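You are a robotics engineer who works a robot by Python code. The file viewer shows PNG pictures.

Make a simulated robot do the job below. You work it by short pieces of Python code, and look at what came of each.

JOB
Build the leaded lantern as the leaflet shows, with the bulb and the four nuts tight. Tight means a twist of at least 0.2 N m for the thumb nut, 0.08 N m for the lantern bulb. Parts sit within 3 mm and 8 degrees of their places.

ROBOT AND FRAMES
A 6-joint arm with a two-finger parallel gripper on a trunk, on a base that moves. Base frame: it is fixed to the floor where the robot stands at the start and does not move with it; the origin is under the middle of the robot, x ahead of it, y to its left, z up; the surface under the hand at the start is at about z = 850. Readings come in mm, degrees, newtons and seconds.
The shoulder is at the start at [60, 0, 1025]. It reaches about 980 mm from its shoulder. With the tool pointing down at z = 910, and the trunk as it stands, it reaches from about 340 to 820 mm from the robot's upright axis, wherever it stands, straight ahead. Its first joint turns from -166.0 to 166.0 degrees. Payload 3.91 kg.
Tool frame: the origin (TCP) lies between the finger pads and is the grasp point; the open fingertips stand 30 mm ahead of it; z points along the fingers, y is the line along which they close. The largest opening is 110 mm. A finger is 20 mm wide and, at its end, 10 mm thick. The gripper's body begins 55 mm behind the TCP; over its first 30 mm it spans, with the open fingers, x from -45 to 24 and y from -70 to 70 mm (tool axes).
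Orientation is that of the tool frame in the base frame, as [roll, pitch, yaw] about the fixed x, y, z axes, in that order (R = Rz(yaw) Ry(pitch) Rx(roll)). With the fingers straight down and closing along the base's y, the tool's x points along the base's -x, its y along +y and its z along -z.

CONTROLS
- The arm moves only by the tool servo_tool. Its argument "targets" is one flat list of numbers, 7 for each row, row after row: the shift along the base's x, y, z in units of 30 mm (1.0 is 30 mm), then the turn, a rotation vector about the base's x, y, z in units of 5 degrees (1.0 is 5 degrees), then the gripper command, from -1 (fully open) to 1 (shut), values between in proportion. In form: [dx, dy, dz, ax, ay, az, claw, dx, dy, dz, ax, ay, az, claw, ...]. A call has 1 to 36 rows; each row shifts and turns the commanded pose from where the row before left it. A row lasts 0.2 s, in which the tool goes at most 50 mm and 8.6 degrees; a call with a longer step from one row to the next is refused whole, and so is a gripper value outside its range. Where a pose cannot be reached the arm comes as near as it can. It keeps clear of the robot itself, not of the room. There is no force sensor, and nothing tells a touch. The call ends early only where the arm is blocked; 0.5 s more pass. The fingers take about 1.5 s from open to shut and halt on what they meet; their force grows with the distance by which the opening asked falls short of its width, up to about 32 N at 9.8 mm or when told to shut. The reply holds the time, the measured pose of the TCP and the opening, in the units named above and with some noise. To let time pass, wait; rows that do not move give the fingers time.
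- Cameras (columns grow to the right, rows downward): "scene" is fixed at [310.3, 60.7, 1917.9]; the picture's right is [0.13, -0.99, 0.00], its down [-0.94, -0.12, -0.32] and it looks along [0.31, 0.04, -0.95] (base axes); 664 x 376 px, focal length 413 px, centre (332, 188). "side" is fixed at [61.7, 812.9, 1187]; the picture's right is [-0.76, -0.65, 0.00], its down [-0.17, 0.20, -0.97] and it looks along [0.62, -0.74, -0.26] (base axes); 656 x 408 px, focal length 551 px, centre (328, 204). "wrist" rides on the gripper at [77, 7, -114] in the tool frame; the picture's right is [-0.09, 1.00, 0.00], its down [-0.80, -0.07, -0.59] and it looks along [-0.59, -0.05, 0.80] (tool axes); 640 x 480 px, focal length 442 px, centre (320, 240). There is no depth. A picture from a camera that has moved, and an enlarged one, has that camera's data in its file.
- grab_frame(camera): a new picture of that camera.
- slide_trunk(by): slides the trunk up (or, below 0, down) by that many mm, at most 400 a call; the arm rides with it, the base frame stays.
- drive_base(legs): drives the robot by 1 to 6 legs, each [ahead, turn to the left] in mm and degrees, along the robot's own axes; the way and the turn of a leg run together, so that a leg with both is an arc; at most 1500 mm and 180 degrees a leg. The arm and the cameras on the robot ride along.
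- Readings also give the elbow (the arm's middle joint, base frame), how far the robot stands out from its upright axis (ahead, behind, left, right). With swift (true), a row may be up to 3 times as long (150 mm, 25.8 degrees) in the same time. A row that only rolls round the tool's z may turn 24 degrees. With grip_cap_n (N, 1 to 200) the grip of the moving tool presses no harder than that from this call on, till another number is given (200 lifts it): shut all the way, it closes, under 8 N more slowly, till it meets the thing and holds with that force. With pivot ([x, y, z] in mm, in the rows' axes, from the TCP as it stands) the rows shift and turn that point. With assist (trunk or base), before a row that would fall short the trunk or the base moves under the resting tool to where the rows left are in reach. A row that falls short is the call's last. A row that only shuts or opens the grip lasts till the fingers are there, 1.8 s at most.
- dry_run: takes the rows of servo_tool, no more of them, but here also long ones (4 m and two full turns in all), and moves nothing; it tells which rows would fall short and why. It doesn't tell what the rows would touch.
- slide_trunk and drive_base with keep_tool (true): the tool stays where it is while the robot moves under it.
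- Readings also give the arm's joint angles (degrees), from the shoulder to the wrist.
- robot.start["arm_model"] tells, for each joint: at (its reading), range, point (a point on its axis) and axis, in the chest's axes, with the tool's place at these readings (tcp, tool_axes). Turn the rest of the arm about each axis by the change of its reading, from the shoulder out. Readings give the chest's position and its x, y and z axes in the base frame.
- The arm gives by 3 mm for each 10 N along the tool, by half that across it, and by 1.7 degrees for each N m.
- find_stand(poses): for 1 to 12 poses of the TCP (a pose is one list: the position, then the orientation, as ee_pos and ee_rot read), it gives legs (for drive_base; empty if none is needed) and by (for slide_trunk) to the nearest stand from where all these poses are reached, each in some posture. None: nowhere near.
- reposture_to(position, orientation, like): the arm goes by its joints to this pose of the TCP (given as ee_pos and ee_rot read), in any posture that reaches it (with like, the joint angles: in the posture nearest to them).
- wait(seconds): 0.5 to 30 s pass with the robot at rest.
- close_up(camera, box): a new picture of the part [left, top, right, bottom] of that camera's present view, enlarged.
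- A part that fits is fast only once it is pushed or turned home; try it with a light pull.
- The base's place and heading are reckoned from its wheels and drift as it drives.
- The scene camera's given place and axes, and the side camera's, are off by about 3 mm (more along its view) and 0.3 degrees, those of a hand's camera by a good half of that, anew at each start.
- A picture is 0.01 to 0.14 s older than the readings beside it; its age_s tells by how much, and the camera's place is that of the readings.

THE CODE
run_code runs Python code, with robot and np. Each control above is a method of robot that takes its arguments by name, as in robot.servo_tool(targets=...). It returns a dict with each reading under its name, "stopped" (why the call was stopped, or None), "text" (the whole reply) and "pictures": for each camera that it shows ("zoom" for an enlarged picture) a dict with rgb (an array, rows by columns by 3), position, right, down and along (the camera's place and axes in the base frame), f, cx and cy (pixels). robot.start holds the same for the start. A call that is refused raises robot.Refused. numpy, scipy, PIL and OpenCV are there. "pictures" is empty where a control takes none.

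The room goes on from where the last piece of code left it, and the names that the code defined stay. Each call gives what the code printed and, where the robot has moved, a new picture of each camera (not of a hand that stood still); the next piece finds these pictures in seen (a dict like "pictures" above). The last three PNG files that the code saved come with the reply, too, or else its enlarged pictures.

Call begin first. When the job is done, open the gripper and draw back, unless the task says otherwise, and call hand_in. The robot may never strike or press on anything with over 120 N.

Request:
begin()

```text
The code runs in /workdir/runs/start0.
time: 0.0
ee_pos: [448.1, -15.5, 1198.7]
ee_rot: [-180.0, 0.0, -180.0]
gripper_width: 109.9
joint angles: [2.3, -3.0, 0.0, 102.3, 0.0, 80.7, -2.3]
elbow: [80.4, 1.2, 1425.0]
trunk travel left (down, up): [-450.0, 160.0]
robot x, y, heading: [0.3, 1.6, -0.0]
stands out: [493.0, 260.0, 263.0, 263.0]
chest position: [-0.3, -0.1, 1024.5]
chest axes: [[1.0, 0.0, -0.0001], [0.0, 1.0, 0.0], [0.0001, 0.0, 1.0]]
at 0 s; pictures: scene, wrist, side
```

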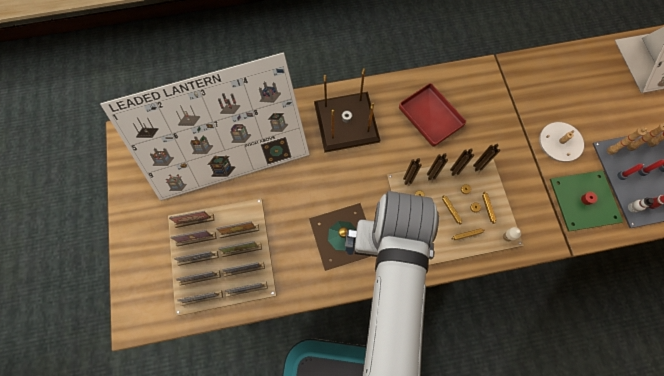

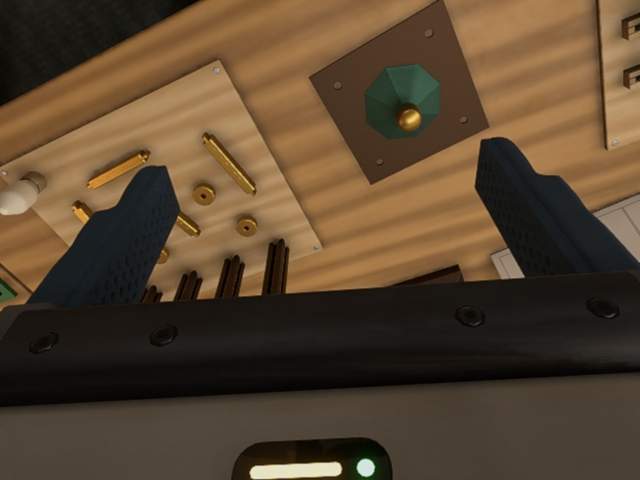

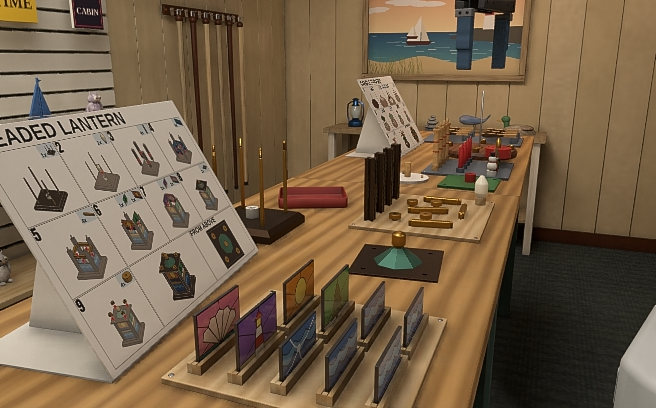

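```python
print(robot.start.keys())
print(robot.start['arm_model'])
from PIL import Image
def save(p, name):
    Image.fromarray(p['rgb'] if isinstance(p,dict) else p).save(name)
r = robot.close_up(camera='scene', box=[95,45,320,205])
print(r['text'])
print({k:v for k,v in r['pictures']['zoom'].items() if k!='rgb'}, r['pictures']['zoom']['rgb'].shape)
r = robot.close_up(camera='side', box=[0,95,265,385])
```

```text
dict_keys(['stopped', 'text', 'time', 'ee_pos', 'ee_rot', 'gripper_width', 'joint angles', 'elbow', 'trunk travel left (down, up)', 'robot x, y, heading', 'stands out', 'chest position', 'chest axes', 'pictures', 'arm_model'])
{'at': [2.3, -2.99, 0.0, 102.28, -0.01, 80.7, -2.29], 'range': [[-164.0, 164.0], [-84.0, 118.0], [0.0, 0.0], [2.0, 147.0], [-164.0, 164.0], [-115.0, 115.0], [-172.0, 172.0]], 'point': [[60.0, 0.0, -159.8], [59.9, 0.0, 0.2], [53.7, 0.2, 120.0], [76.8, -0.7, 401.6], [199.7, -5.6, 419.8], [447.8, -15.6, 379.1], [447.8, -15.6, 309.1]], 'axis': [[0.0001, 0.0, -1.0], [0.0401, 0.9992, 0.0], [0.0, 0.0, 0.0], [0.0401, 0.9992, 0.0], [0.9861, -0.0395, -0.1615], [0.0401, 0.9992, -0.0001], [0.0001, -0.0001, -1.0]], 'slides': [False, False, False, False, False, False, False], 'tcp': [447.8, -15.6, 174.1], 'tool_axes': [[-1.0, 0.0001, -0.0001], [0.0001, 1.0, -0.0001], [0.0001, -0.0001, -1.0]]}
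2.35 times; it has an f, cx and cy of its own
{'position': array([ 310.3,   60.7, 1917.9]), 'right': array([ 0.1272, -0.9919,  0.    ]), 'down': array([-0.9409, -0.1207, -0.3163]), 'along': array([ 0.3138,  0.0403, -0.9486]), 'f': 970.2, 'cx': 624.6, 'cy': 336.0, 'age_s': 0.056} (376, 664, 3)
at 0 s; pictures: 002_zoom.png, 003_zoom.png
```

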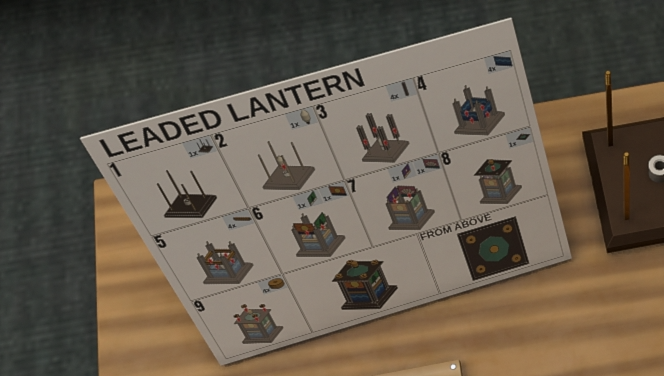

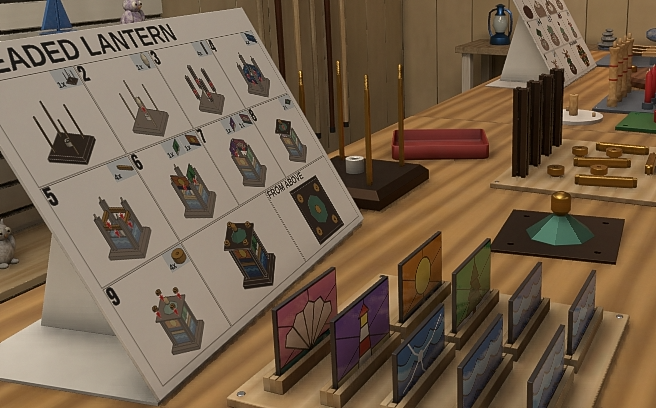

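```python
r = robot.close_up(camera='scene', box=[115,85,225,147])
r = robot.close_up(camera='scene', box=[195,62,305,124])
r = robot.close_up(camera='scene', box=[135,130,245,192])
```

```text
at 0 s; pictures: 004_zoom.png, 005_zoom.png, 006_zoom.png
```

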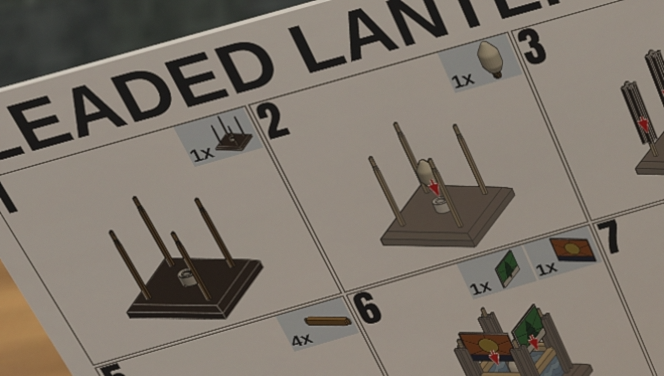

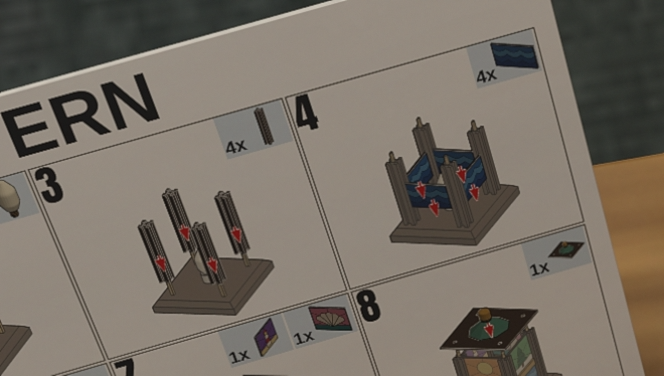

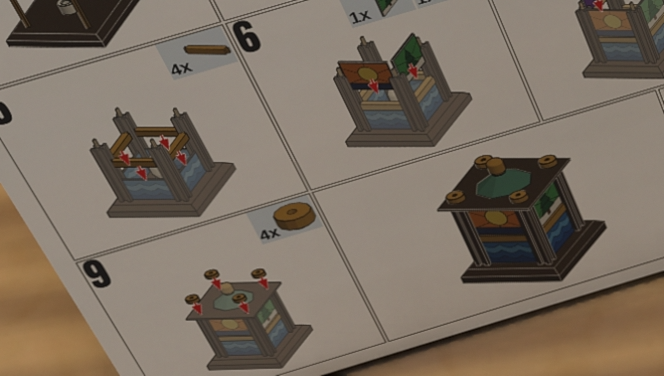

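```python
r = robot.close_up(camera='scene', box=[185,105,295,167])
r = robot.close_up(camera='side', box=[100,170,210,260])
r = robot.close_up(camera='side', box=[170,255,440,408])
```

```text
at 0 s; pictures: 007_zoom.png, 008_zoom.png, 009_zoom.png
```

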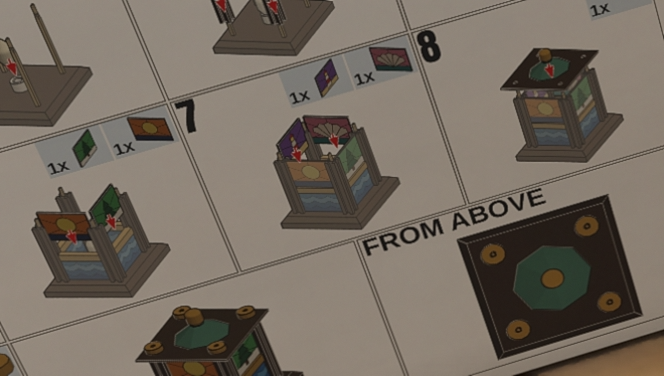

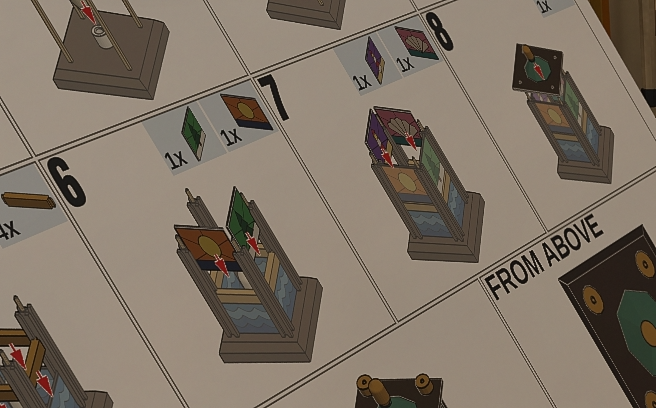

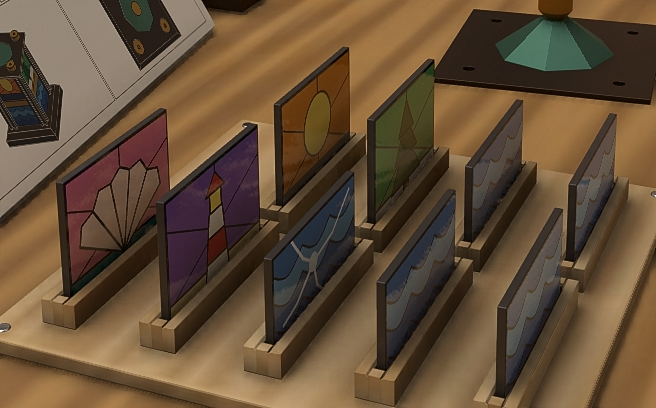

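```python
r = robot.close_up(camera='scene', box=[290,60,410,160])
r = robot.close_up(camera='side', box=[215,130,325,250])
r = robot.close_up(camera='side', box=[340,135,500,245])
```

```text
at 0 s; pictures: 010_zoom.png, 011_zoom.png, 012_zoom.png
```

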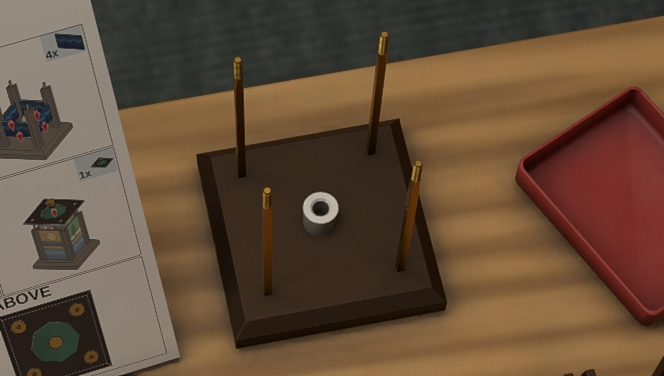

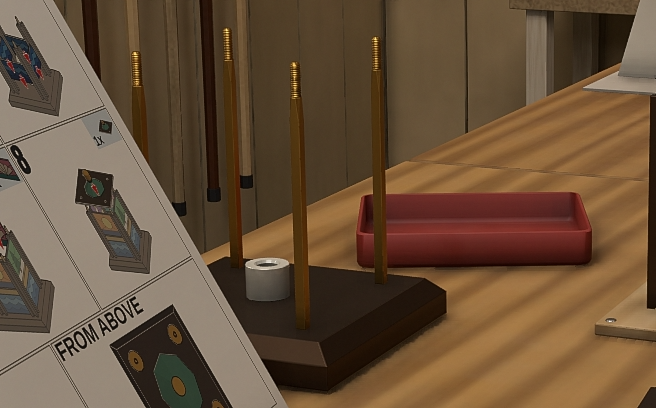

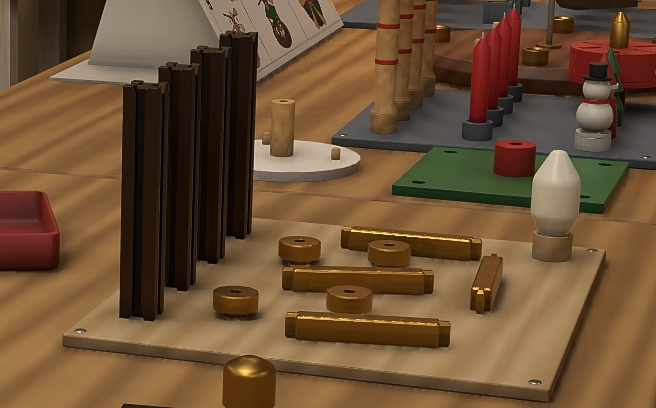

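```python
import numpy as np, cv2, time, json
from scipy.spatial.transform import Rotation as Rot
np.set_printoptions(precision=2, suppress=True, linewidth=160)
def ray(p,u,v):
    d=np.array(p['along'])+(u-p['cx'])/p['f']*np.array(p['right'])+(v-p['cy'])/p['f']*np.array(p['down'])
    return np.array(p['position'],float), d/np.linalg.norm(d)
def bp(p,u,v,z):
    o,d=ray(p,u,v); return o+d*(z-o[2])/d[2]
def proj(p,X):
    X=np.array(X,float)-p['position']
    a=X@p['along']; return np.stack([p['cx']+p['f']*(X@p['right'])/a, p['cy']+p['f']*(X@p['down'])/a],-1)
def tri(obs):
    A=np.zeros((3,3));b=np.zeros(3);rs=[]
    for p,u,v in obs:
        o,d=ray(p,u,v);M=np.eye(3)-np.outer(d,d);A+=M;b+=M@o;rs.append((o,M))
    X=np.linalg.solve(A,b)
    return X,[round(float(np.linalg.norm(M@(X-o))),2) for o,M in rs]
def cu(cam,box): return robot.close_up(camera=cam,box=[float(b) for b in box])['pictures']['zoom']
a=cu('scene',[290,60,410,160]); b=cu('side',[215,130,325,250])
for nm,pa,pb in [('FL',(238,59),(136,53)),('FR',(384,34),(227,29)),('NL',(267,189),(295,63)),('NR',(418,163),(377,38)),('sock',(320,207),(267,262)),('NLb',(269,294),(303,328)),('NRb',(401,270),(380,282))]:
    print(nm,tri([(a,*pa),(b,*pb)]))
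S=robot.start['pictures']['scene']
for nm,u,v,z in [('edge1',112,350,850),('edge2',570,257,850),('rackFL',168,213,858),('rackFR',263,199,858),('rackNL',176,316,858),('rackNR',277,296,858),('roof',340,236,853),('trayFL',388,174,858),('trayNR',522,246,858),('bulb',510,235,870),('leafL',160,198,850),('leafR',311,156,850)]:
    print(nm,bp(S,u,v,z))
```

```text
FL (array([ 901.18,  155.61, 1023.11]), [2.29, 2.29])
FR (array([ 933.08,   60.8 , 1023.28]), [2.45, 2.45])
NL (array([ 806.08,  123.62, 1023.67]), [1.94, 1.94])
NR (array([ 837.75,   28.35, 1023.49]), [2.03, 2.03])
sock (array([868.56,  92.32, 894.19]), [2.82, 2.82])
NLb (array([804.69, 122.68, 872.92]), [3.95, 3.95])
NRb (array([836.86,  27.88, 873.28]), [4.33, 4.33])
edge1 [187.72 579.81 850.  ]
edge2 [ 555.44 -527.51  850.  ]
rackFL [536.25 528.32 858.  ]
rackFR [606.53 285.35 858.  ]
rackNL [284.03 443.12 858.  ]
rackNR [362.46 205.46 858.  ]
roof [533.88  68.32 853.  ]
trayFL [720.48 -41.16 858.  ]
trayNR [ 566.64 -401.55  858.  ]
bulb [ 588.65 -366.13  870.  ]
leafL [576.11 563.87 850.  ]
leafR [749.73 176.38 850.  ]
at 0 s; pictures: 013_zoom.png, 014_zoom.png
```

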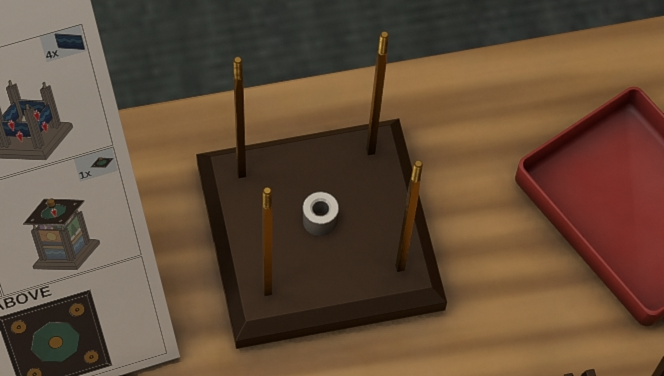

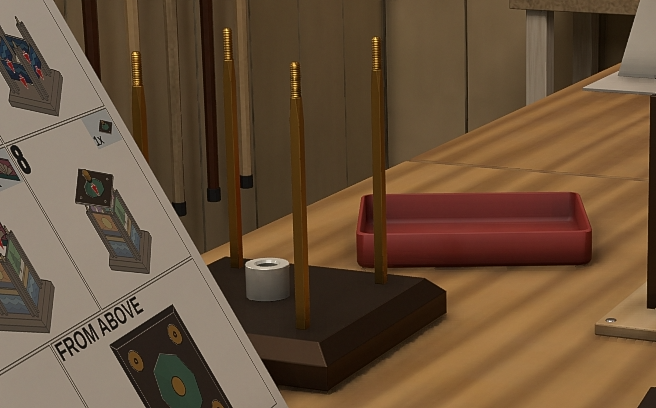

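```python
def Rm(e): return Rot.from_euler('xyz',e,degrees=True).as_matrix()
def Rz(a): return Rot.from_euler('z',a,degrees=True).as_matrix()
R0=np.diag([-1.,1,-1])
def Rdown(yaw): return Rz(yaw)@R0
class St: pass
st=St(); st.pos=np.array(robot.start['ee_pos'],float); st.R=Rm(robot.start['ee_rot']); st.g=-1.0; st.last=robot.start
def g_of(w): return float(np.clip(1-2*w/110.,-1,1))
def rep(r,tag=''):
    p=np.array(r['ee_pos']);R=Rm(r['ee_rot'])
    e=Rot.from_matrix(R@st.R.T).as_rotvec(degrees=True)
    print(tag,'t=%.1f'%r['time'],'pos',p,'dpos',p-st.pos,'drot',e,'w',r['gripper_width'],'J',r['joint angles'],('STOP '+str(r['stopped'])) if r['stopped'] else '')
def rows_to(p0,Ra,p1,Rb,g,v,w,rv=None):
    d=np.array(p1,float)-p0
    if rv is None: rv=Rot.from_matrix(Rb@Ra.T).as_rotvec(degrees=True)
    n=int(max(1,np.ceil(np.linalg.norm(d)/v-1e-6),np.ceil(np.linalg.norm(rv)/w-1e-6)))
    return [list(d/n/30)+list(np.array(rv)/n/5)+[g] for _ in range(n)]
def send(rows,**kw):
    for i in range(0,len(rows),36):
        ch=rows[i:i+36]
        r=robot.servo_tool(targets=[float(x) for row in ch for x in row],**kw)
        for row in ch:
            st.pos=st.pos+np.array(row[:3])*30; st.R=Rot.from_rotvec(np.array(row[3:6])*5,degrees=True).as_matrix()@st.R; st.g=row[6]
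        st.last=r
        if r['stopped']: print('STOPPED',r['text']); break
    return r
r=send(rows_to(st.pos,st.R,[440,-200,1250],st.R,-1,30,6)); rep(r); print(r['text']); print(r['pictures'].keys())
for i in range(4):
    r=send([[0]*6+[-1]]); rep(r)
for i in range(4):
    r=robot.wait(seconds=0.5); rep(r)
print(r['text'])
r=robot.grab_frame(camera='wrist'); print(r['text']); print({k:v for k,v in r.items() if k not in('pictures','text')}); print({k:v for k,v in r['pictures']['wrist'].items() if k!='rgb'})
```

```text
t=1.9 pos [ 439.  -201.  1250.4] dpos [-1.  -1.   0.4] drot [ 0.1  0.  -0. ] w 109.9 J [27.9, 3.0, 0.0, 87.8, 0.1, 89.3, -28.0] 
time: 1.9
ee_pos: [439.0, -201.0, 1250.4]
ee_rot: [179.9, 0.0, -180.0]
gripper_width: 109.9
joint angles: [27.9, 3.0, 0.0, 87.8, 0.1, 89.3, -28.0]
elbow: [111.5, -26.2, 1423.6]
joints allow a turn about the tool's z of: [200.0, -140.0]
trunk travel left (down, up): [-450.0, 160.0]
robot x, y, heading: [0.3, 1.6, -0.0]
stands out: [492.0, 260.0, 263.0, 270.0]
chest position: [-0.4, -0.0, 1024.5]
chest axes: [[1.0, 0.0, -0.0001], [0.0, 1.0, -0.0001], [0.0001, 0.0001, 1.0]]
dict_keys([])
 t=2.2 pos [ 439.  -200.8 1250.3] dpos [-1.  -0.8  0.3] drot [0. 0. 0.] w 109.9 J [27.8, 2.9, 0.0, 87.9, 0.0, 89.2, -27.9] 
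 t=2.5 pos [ 439.  -200.7 1250.3] dpos [-1.  -0.7  0.3] drot [0. 0. 0.] w 109.9 J [27.8, 2.9, 0.0, 87.9, 0.0, 89.2, -27.8] 
 t=2.8 pos [ 439.  -200.7 1250.3] dpos [-1.  -0.7  0.3] drot [0. 0. 0.] w 109.9 J [27.8, 2.9, 0.0, 87.9, 0.0, 89.2, -27.8] 
 t=3.1 pos [ 439.  -200.7 1250.3] dpos [-1.  -0.7  0.3] drot [0. 0. 0.] w 109.9 J [27.8, 2.9, 0.0, 87.9, 0.0, 89.2, -27.8] 
 t=3.6 pos [ 439.  -200.7 1250.3] dpos [-1.  -0.7  0.3] drot [0. 0. 0.] w 109.9 J [27.8, 2.9, 0.0, 87.9, 0.0, 89.2, -27.8] 
 t=4.1 pos [ 439.  -200.7 1250.3] dpos [-1.  -0.7  0.3] drot [0. 0. 0.] w 109.9 J [27.8, 2.9, 0.0, 87.9, 0.0, 89.2, -27.8] 
 t=4.6 pos [ 439.  -200.7 1250.3] dpos [-1.  -0.7  0.3] drot [0. 0. 0.] w 109.9 J [27.8, 2.9, 0.0, 87.9, 0.0, 89.2, -27.8] 
 t=5.2 pos [ 439.  -200.7 1250.3] dpos [-1.  -0.7  0.3] drot [0. 0. 0.] w 109.9 J [27.8, 2.9, 0.0, 87.9, 0.0, 89.2, -27.8] 
time: 5.2
ee_pos: [439.0, -200.7, 1250.3]
ee_rot: [-180.0, 0.0, -180.0]
gripper_width: 109.9
joint angles: [27.8, 2.9, 0.0, 87.9, 0.0, 89.2, -27.8]
elbow: [111.2, -26.3, 1423.8]
trunk travel left (down, up): [-450.0, 160.0]
robot x, y, heading: [0.3, 1.6, -0.0]
stands out: [492.0, 260.0, 263.0, 270.0]
chest position: [-0.3, -0.1, 1024.5]
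chest axes: [[1.0, 0.0, -0.0001], [0.0, 1.0, 0.0], [0.0001, 0.0, 1.0]]
taken
{'stopped': None, 'taken': ''}
{'position': array([ 361.8, -193.9, 1365. ]), 'right': array([ 0.09,  1.  , -0.  ]), 'down': array([ 0.8 , -0.07,  0.6 ]), 'along': array([ 0.59, -0.05, -0.8 ]), 'f': 442.0, 'cx': 320.0, 'cy': 240.0, 'age_s': 0.039}
at 5 s; pictures: scene, wrist, side
```

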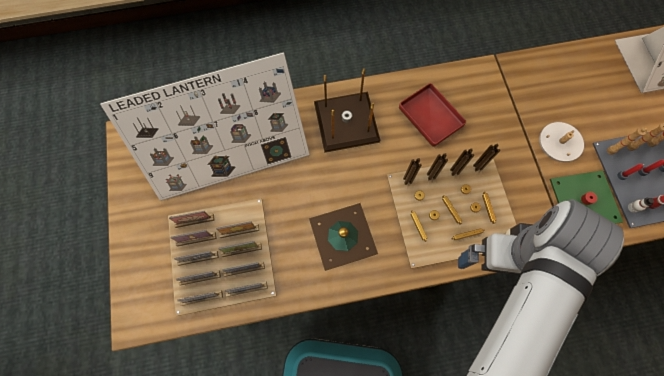

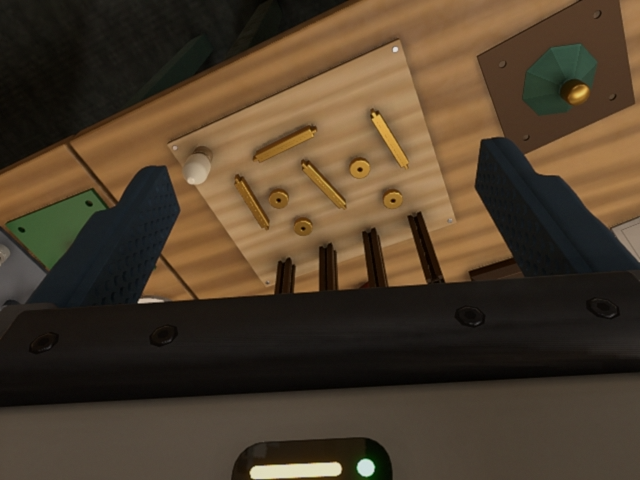

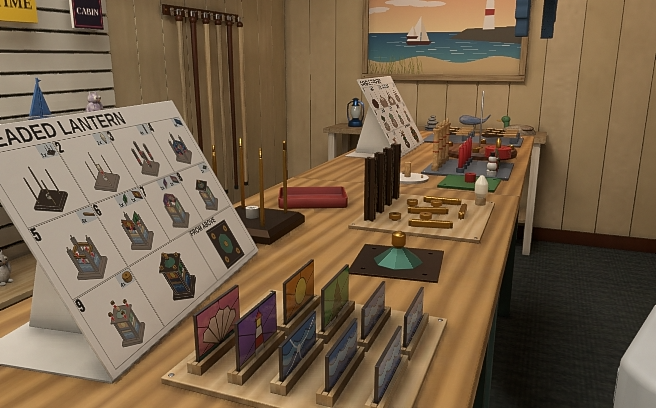

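```python
def sync(r=None):
    r=r or robot.wait(seconds=0.5)
    st.pos=np.array(r['ee_pos'],float); st.R=Rm(r['ee_rot']); st.last=r; return r
r=robot.slide_trunk(by=140); print(r['text']); sync(r)
cu('side',[440,200,656,408])
cu('wrist',[0,0,400,300])
```

```text
time: 7.4
ee_pos: [437.6, -200.3, 1390.0]
ee_rot: [-180.0, 0.0, -180.0]
gripper_width: 109.9
joint angles: [27.9, 2.8, 0.0, 87.6, 0.0, 89.5, -27.9]
elbow: [109.7, -25.8, 1559.6]
trunk travel left (down, up): [-590.0, 20.0]
robot x, y, heading: [0.3, 1.6, -0.0]
stands out: [491.0, 260.0, 263.0, 270.0]
chest position: [-0.6, -0.2, 1162.0]
chest axes: [[1.0, 0.0, -0.0002], [0.0, 1.0, 0.0], [0.0002, 0.0, 1.0]]
at 7 s; pictures: scene, wrist, side, 027_zoom.png, 028_zoom.png
```

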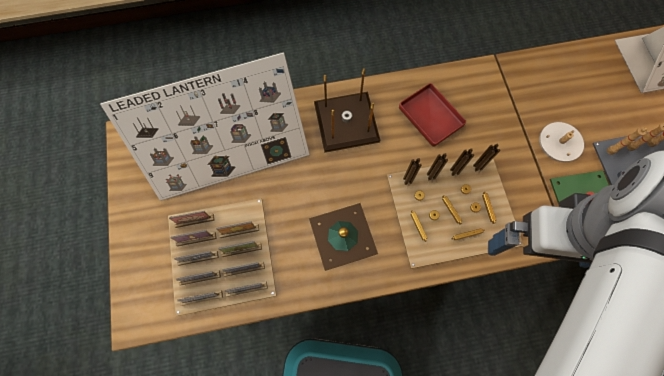

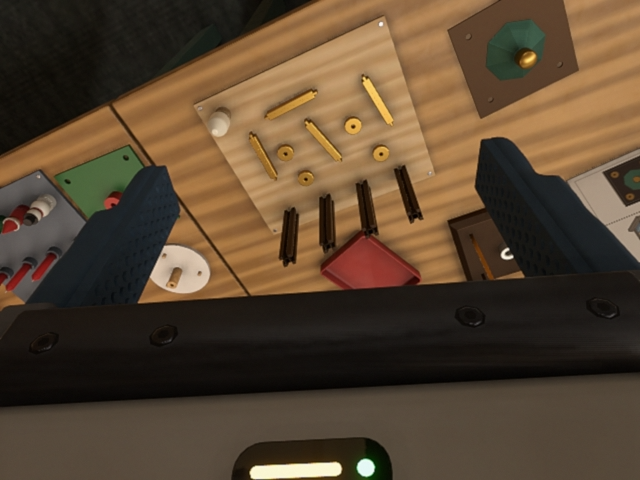

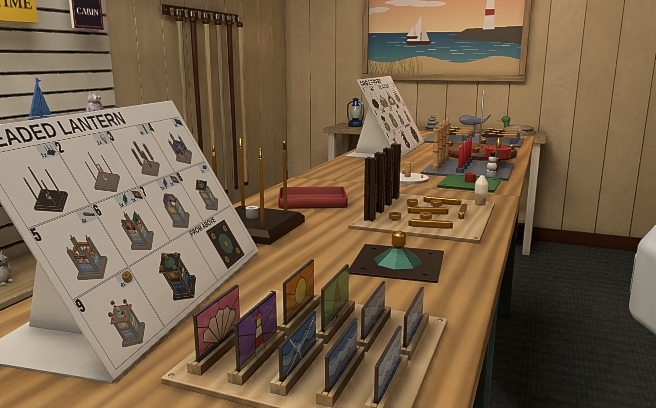

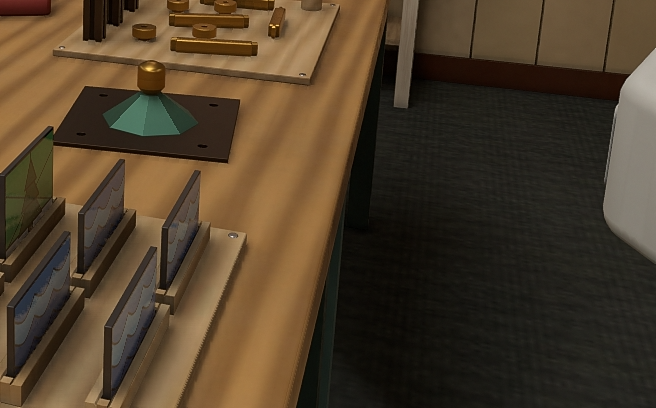

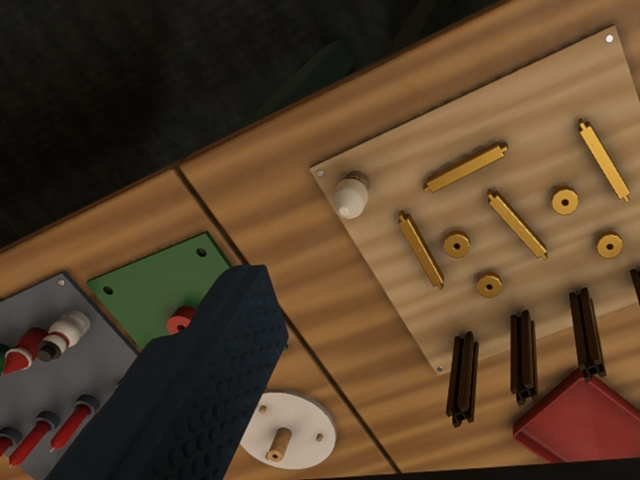

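```python
r=send(rows_to(st.pos,st.R,[470,-200,1330],None,-1,30,8,rv=np.array([0,0,135.]))); rep(r); print(r['text'])
```

```text
t=11.2 pos [ 471.4 -199.8 1330.5] dpos [1.4 0.2 0.5] drot [ 0.14  0.28 -0.1 ] w 109.9 J [25.9, 7.0, 0.0, 91.8, -0.1, 81.4, -160.9] 
time: 11.2
ee_pos: [471.4, -199.8, 1330.5]
ee_rot: [179.9, 0.3, -45.1]
gripper_width: 109.9
joint angles: [25.9, 7.0, 0.0, 91.8, -0.1, 81.4, -160.9]
elbow: [137.0, -40.0, 1555.6]
joints allow a turn about the tool's z of: [330.0, -10.0]
trunk travel left (down, up): [-590.0, 20.0]
robot x, y, heading: [0.3, 1.6, -0.0]
stands out: [546.0, 260.0, 263.0, 286.0]
chest position: [-0.7, -0.2, 1162.0]
chest axes: [[1.0, 0.0, -0.0001], [0.0, 1.0, 0.0], [0.0001, 0.0, 1.0]]
at 11 s; pictures: scene, wrist, side
```

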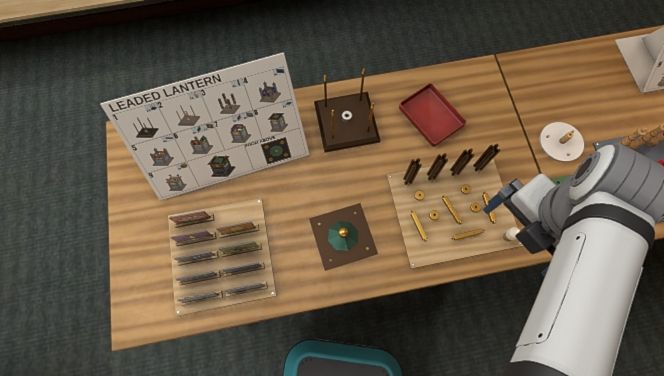

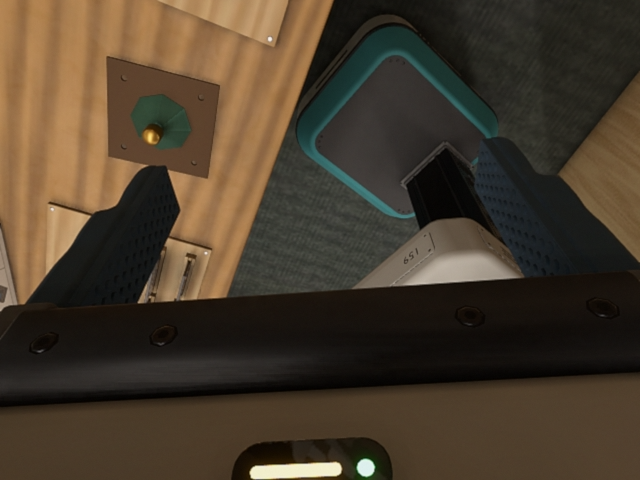

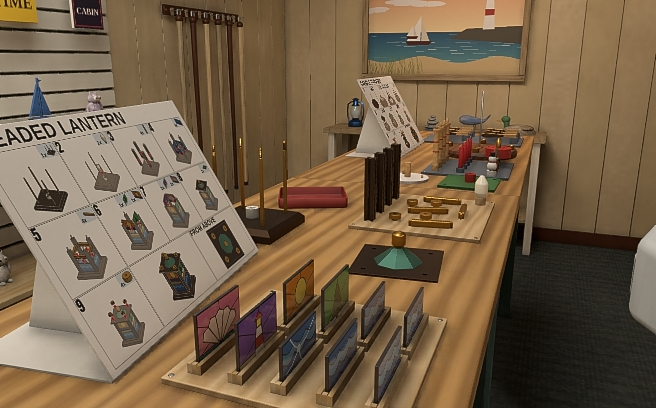

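```python
W=seen['wrist']
for z in (0,400,750,850):
    print(z,bp(W,560,172,z),bp(W,640,65,z),bp(W,640,250,z))
for z in (250,300):
  print('base',z,[bp(W,u,v,z) for u,v in [(300,135),(390,25),(497,125),(400,217)]])
for z in (850,950):
  print('housing',z,[bp(W,u,v,z) for u,v in [(355,288),(425,225),(470,218),(520,275)]])
cu('wrist',[280,0,640,290])
```

```text
0 [-648.86 -239.1     0.  ] [-506.53 -611.96    0.  ] [-1227.87  -249.84     0.  ]
400 [-324.99 -244.97  400.  ] [-222.06 -514.6   400.  ] [-743.68 -252.74  400.  ]
750 [ -41.59 -250.1   750.  ] [  26.85 -429.4   750.  ] [-320.02 -255.27  750.  ]
850 [  39.38 -251.57  850.  ] [  97.97 -405.06  850.  ] [-198.97 -256.    850.  ]
base 250 [array([231.85, 168.74, 250.  ]), array([ 239.99, -200.16,  250.  ]), array([-177.  , -211.53,  250.  ]), array([-192.49,  181.88,  250.  ])]
base 300 [array([243.95, 150.78, 300.  ]), array([ 251.75, -202.68,  300.  ]), array([-147.79, -213.57,  300.  ]), array([-162.63,  163.37,  300.  ])]
housing 850 [array([116.17, 120.97, 850.  ]), array([122.92, -55.45, 850.  ]), array([  77.24, -111.47,  850.  ]), array([-89.04, -90.76, 850.  ])]
housing 950 [array([184.22,  56.86, 950.  ]), array([189.84, -89.9 , 950.  ]), array([ 151.84, -136.49,  950.  ]), array([  13.52, -119.27,  950.  ])]
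at 11 s; pictures: 032_zoom.png
```

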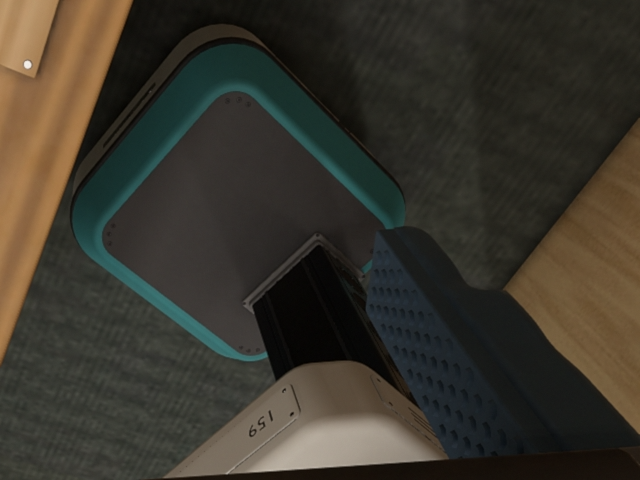

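```python
W1=seen['wrist']
r=send(rows_to(st.pos,st.R,[560,-200,1330],st.R,-1,30,8)); rep(r)
W2=robot.grab_frame(camera='wrist')['pictures']['wrist']
for z in (0,400,750):
    print(z,proj(W2,bp(W1,560,172,z)),proj(W2,bp(W1,640,65,z)))
```

```text
t=12.4 pos [ 560.5 -201.  1330.6] dpos [ 0.5 -1.   0.6] drot [ 0.14  0.28 -0.3 ] w 109.9 J [21.7, 19.5, 0.0, 75.1, -0.1, 85.7, -156.4] 
0 [576.4  185.42] [656.63  82.54]
400 [581.55 190.53] [661.85  89.39]
750 [590.71 199.63] [671.12 101.54]
at 12 s; pictures: scene, wrist, side
```

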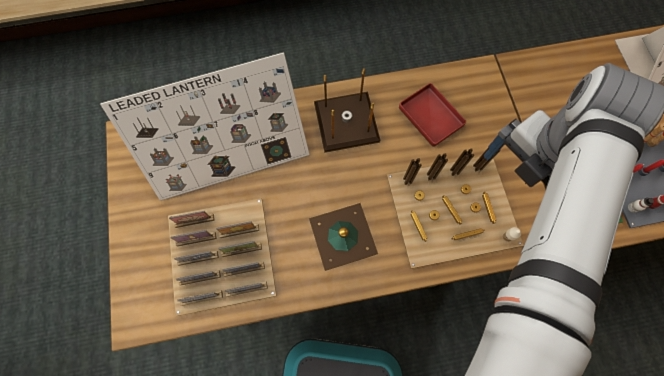

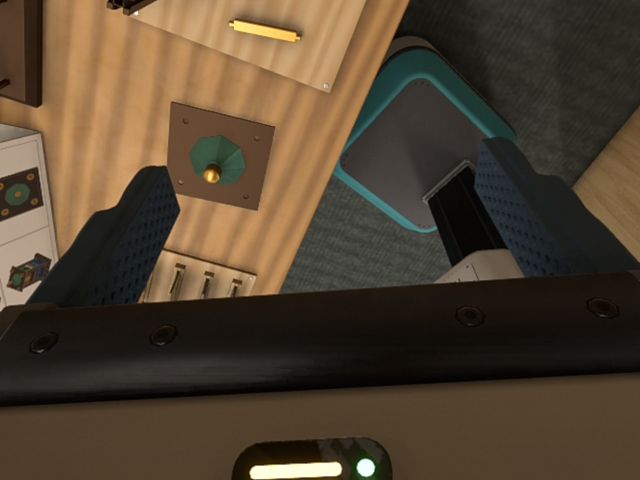

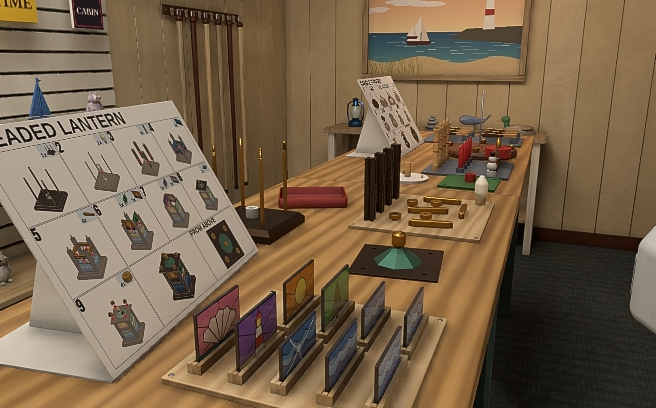

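```python
r=send(rows_to(st.pos,st.R,[450,0,1350],None,-1,30,8,rv=np.array([0,0,-135.]))); rep(r)
r=robot.drive_base(legs=[[0,-41.4],[185,0],[0,60]]); print(r['text']); sync(r)
```

```text
t=16.3 pos [ 451.     0.7 1351.3] dpos [1.  0.7 1.3] drot [ 0.2 -0.1 -0.3] w 109.9 J [-0.1, -2.9, 0.0, 99.9, 0.1, 82.9, 0.4] 
time: 23.4
ee_pos: [566.7, 14.1, 1351.6]
ee_rot: [-180.0, -0.1, -161.4]
gripper_width: 109.9
joint angles: [-0.2, -2.7, 0.0, 99.7, 0.0, 83.1, 0.4]
elbow: [212.6, -106.0, 1563.7]
trunk travel left (down, up): [-588.0, 22.0]
robot x, y, heading: [140.5, -130.7, 18.5]
stands out: [496.0, 260.0, 263.0, 263.0]
chest position: [140.9, -131.8, 1162.1]
chest axes: [[0.9471, 0.3209, -0.0002], [-0.3209, 0.9471, -0.0001], [0.0001, 0.0001, 1.0]]
at 23 s; pictures: scene, wrist, side
```

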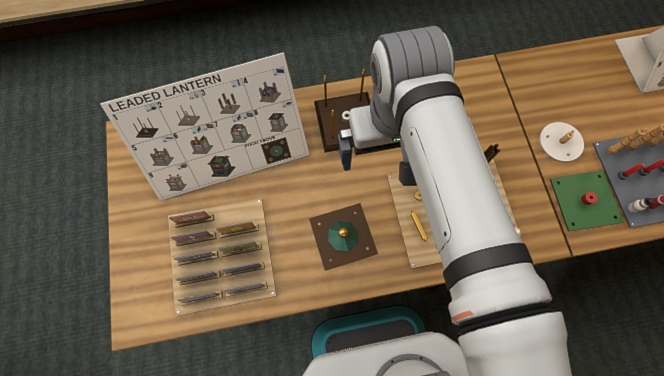

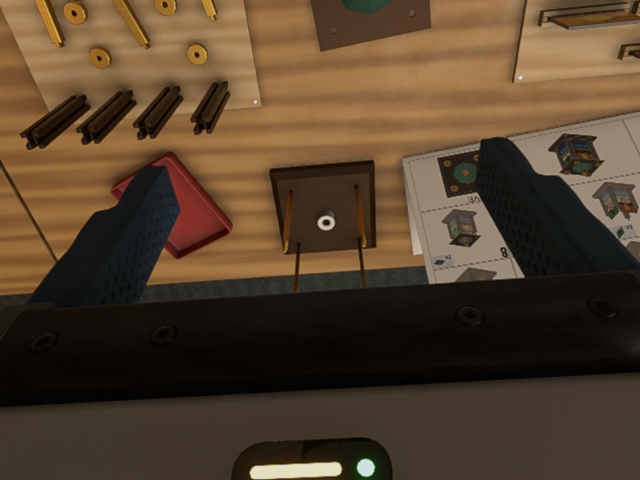

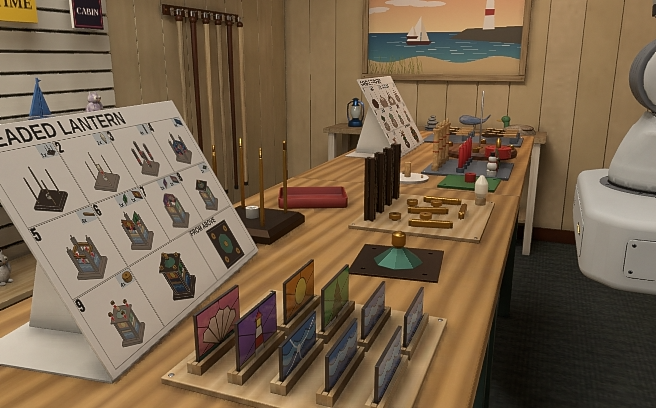

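```python
r=robot.drive_base(legs=[[62,0]]); print(r['text']); sync(r)
TH=18.6
def T(u,v,z): return Rz(TH)@np.array([u,v,z],float)
def UV(X): return Rz(-TH)@np.array(X,float)
def dry(p,yaw):
    rv=Rot.from_matrix(Rdown(yaw)@st.R.T).as_rotvec(degrees=True)
    d=np.array(p)-st.pos
    return robot.dry_run(targets=[float(x) for x in list(d/30)+list(rv/5)+[-1]])['text']
for u,v,z,y in [(903,-240,1190,0),(903,-140,1190,0),(903,-190,950,90),(528,-105,900,0),(441,-535,900,0),(440,280,930,90),(650,290,930,90),(470,-350,885,0)]:
    print((u,v,z,y),dry(T(u,v,z),TH+y))
```

```text
time: 24.8
ee_pos: [624.8, 37.6, 1350.1]
ee_rot: [179.9, 0.0, -161.2]
gripper_width: 109.9
joint angles: [-0.3, -2.7, 0.0, 99.7, 0.0, 83.0, 0.4]
elbow: [274.5, -86.1, 1563.0]
trunk travel left (down, up): [-588.0, 22.0]
robot x, y, heading: [195.5, -109.3, 19.1]
stands out: [496.0, 260.0, 263.0, 263.0]
chest position: [199.2, -111.0, 1162.0]
chest axes: [[0.9452, 0.3265, -0.0005], [-0.3265, 0.9452, 0.0], [0.0004, 0.0002, 1.0]]
(903, -240, 1190, 0) every row is in reach
(903, -140, 1190, 0) every row is in reach
(903, -190, 950, 90) every row is in reach
(528, -105, 900, 0) every row is in reach
(441, -535, 900, 0) every row is in reach
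(440, 280, 930, 90) every row is in reach
(650, 290, 930, 90) every row is in reach
(470, -350, 885, 0) every row is in reach
at 25 s; pictures: scene, wrist, side
```

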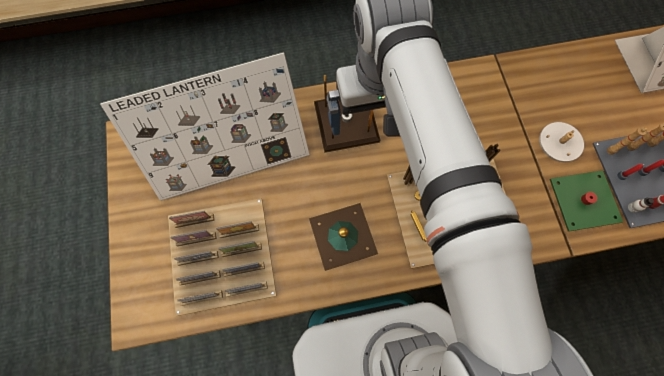

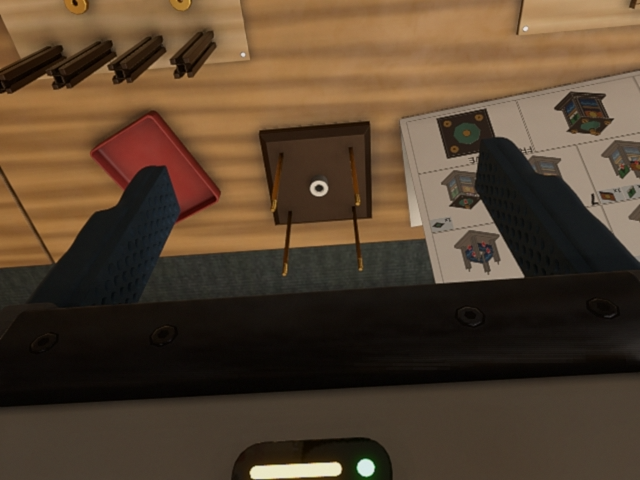

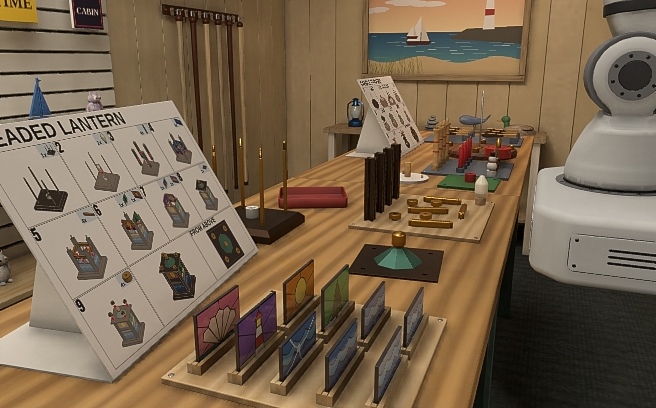

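```python
import pickle, os
def yaw_of(R): 
    M=R@R0.T; return np.degrees(np.arctan2(M[1,0],M[0,0]))
def wrap(a): return (a+180)%360-180
def RT(yaw,tilt=0,roll=0):
    # yaw in table frame; tilt about tool y; roll about tool x
    return Rdown(TH+yaw)@Rot.from_euler('y',tilt,degrees=True).as_matrix()@Rot.from_euler('x',roll,degrees=True).as_matrix()
st.yaw=wrap(yaw_of(st.R)-TH)
def meas(r=None):
    r=r or st.last
    return np.array(r['ee_pos'],float),Rm(r['ee_rot'])
def show(tag='',r=None):
    r=r or st.last; p,R=meas(r)
    e=Rz(-TH)@Rot.from_matrix(R@st.R.T).as_rotvec(degrees=True)
    print(tag,'t=%.0f'%r['time'],'uvz',UV(p),'yaw %.2f'%wrap(yaw_of(R)-TH),'| m-c',UV(p-st.pos),e,'| w',r['gripper_width'],'J7',r['joint angles'][-1],('STOP '+str(r['stopped'])) if r['stopped'] else '')
def path_rows(p0,Ra,y0,p1,Rb,y1,g,v,w):
    # interpolate with explicit (unwrapped) yaw
    dy=y1-y0
    res=Rot.from_matrix((Rz(dy)@Ra).T@Rb).as_rotvec(degrees=True)
    d=np.array(p1,float)-p0
    n=int(max(1,np.ceil(np.linalg.norm(d)/v-1e-6),np.ceil((abs(dy)+np.linalg.norm(res))/w-1e-6)))
    rows=[];Rp=Ra
    for i in range(1,n+1):
        Ri=Rz(dy*i/n)@Ra@Rot.from_rotvec(res*i/n,degrees=True).as_matrix()
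        rows.append(list(d/n/30)+list(Rot.from_matrix(Ri@Rp.T).as_rotvec(degrees=True)/5)+[g]);Rp=Ri
    return rows
def go(uvz,yaw=None,tilt=0,roll=0,g=None,v=30,w=8,R=None,**kw):
    yaw=st.yaw if yaw is None else yaw; g=st.g if g is None else g
    Rb=RT(yaw,tilt,roll) if R is None else R
    r=send(path_rows(st.pos,st.R,st.yaw,T(*uvz),Rb,yaw,g,v,w),**kw); st.yaw=yaw
    if r['stopped']: raise RuntimeError('stopped: '+str(r['stopped']))
    return r
def hold(n=1,g=None,**kw):
    return send([[0]*6+[st.g if g is None else g]]*n,**kw)
def snap(box=None,cam='wrist'):
    p=(robot.grab_frame(camera=cam)['pictures'][cam] if box is None else cu(cam,box))
    p=dict(p); p['tp'],p['tR']=meas(); p['cam']=cam
    return p
hold(2); W=snap()
for u,v in [(180,75),(120,80),(60,83),(5,86)]: print(UV(bp(W,u,v,990)))
print(UV(bp(W,318,187,894)))
p,R=meas(); 
print('cam in tool',R.T@(W['position']-p)); np.set_printoptions(precision=4); print(R.T@np.array([W['right'],W['down'],W['along']]).T); print(W['position'],W['right']); np.set_printoptions(precision=2)
go([600,-400,1100],0,g=-1); hold(1); show()
```

```text
[ 650.41 -315.28  990.  ]
[ 650.18 -379.74  990.  ]
[ 647.93 -444.14  990.  ]
[ 646.1  -503.75  990.  ]
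[ 850.26 -187.68  894.  ]
cam in tool [  76.55    6.19 -115.19]
[[-0.0867 -0.8015 -0.5915]
 [ 0.9962 -0.0689 -0.0527]
 [ 0.0014 -0.5938  0.8045]]
[ 550.    18.5 1465.4] [-0.239   0.971   0.0003]
 t=28 uvz [ 597.82 -398.49 1100.8 ] yaw 0.20 | m-c [-2.18  1.51  0.8 ] [0.1 0.  0.2] | w 109.9 J7 -31.2
at 28 s; pictures: scene, wrist, side
```

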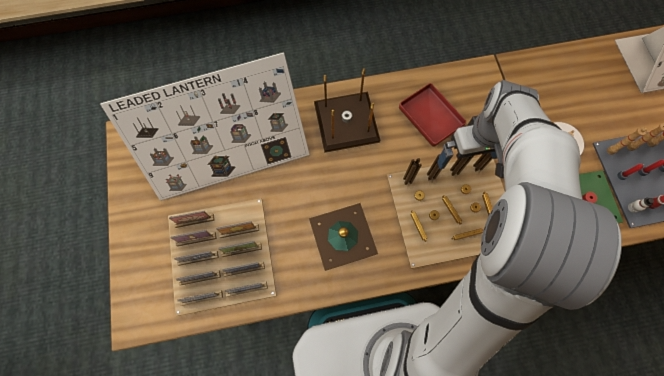

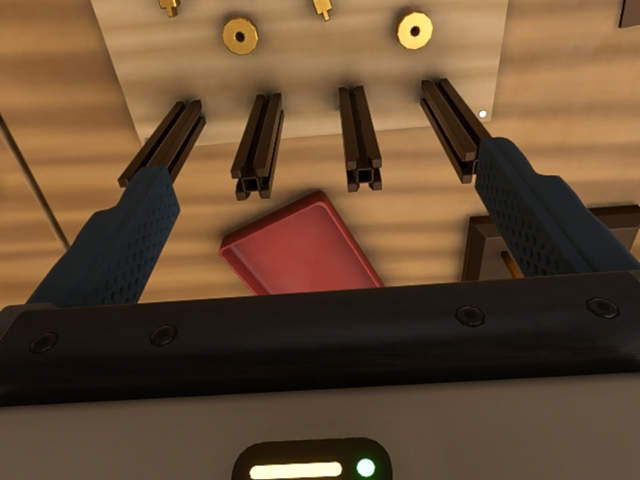

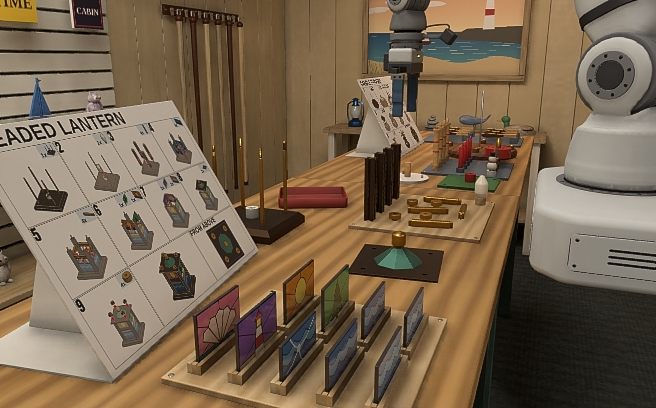

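```python
for i in range(5):
    r=robot.wait(seconds=0.5); st.last=r; W=snap(); p,R=meas()
    print(r['ee_pos'],r['ee_rot'],W['position'],R.T@(W['position']-p), r['chest position'], r['robot x, y, heading'])
def bright(p,g=0.6,k=1.0):
    a=p['rgb'] if isinstance(p,dict) else p
    return (np.clip(k*(a/255.)**g,0,1)*255).astype(np.uint8)
a=snap([310,130,417,210]); save(bright(a),'a.png')
b=snap([370,0,490,130],'side'); save(bright(b),'b.png')
c=snap([310,60,417,140]); save(bright(c),'c.png')
```

```text
[693.5, -186.6, 1101.1] [179.9, 0.0, -161.2] [ 620.2 -205.8 1214.9] [  75.58    5.65 -113.79] [198.8, -111.1, 1162.0] [195.5, -109.4, 19.1]
[693.5, -186.7, 1101.1] [179.9, 0.0, -161.2] [ 620.2 -205.8 1214.9] [  75.54    5.74 -113.79] [198.8, -111.1, 1162.0] [195.5, -109.4, 19.1]
[693.5, -186.6, 1101.0] [179.9, 0.0, -161.2] [ 620.2 -205.8 1214.9] [  75.58    5.65 -113.89] [198.8, -111.1, 1162.0] [195.5, -109.4, 19.1]
[693.5, -186.7, 1101.0] [179.9, 0.0, -161.2] [ 620.2 -205.8 1214.9] [  75.54    5.74 -113.89] [198.8, -111.1, 1162.0] [195.5, -109.4, 19.1]
[693.5, -186.7, 1101.0] [179.9, 0.0, -161.2] [ 620.2 -205.8 1214.9] [  75.54    5.74 -113.89] [198.8, -111.1, 1162.0] [195.5, -109.4, 19.1]
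at 31 s; pictures: scene, wrist, side, a.png, b.png, c.png
```

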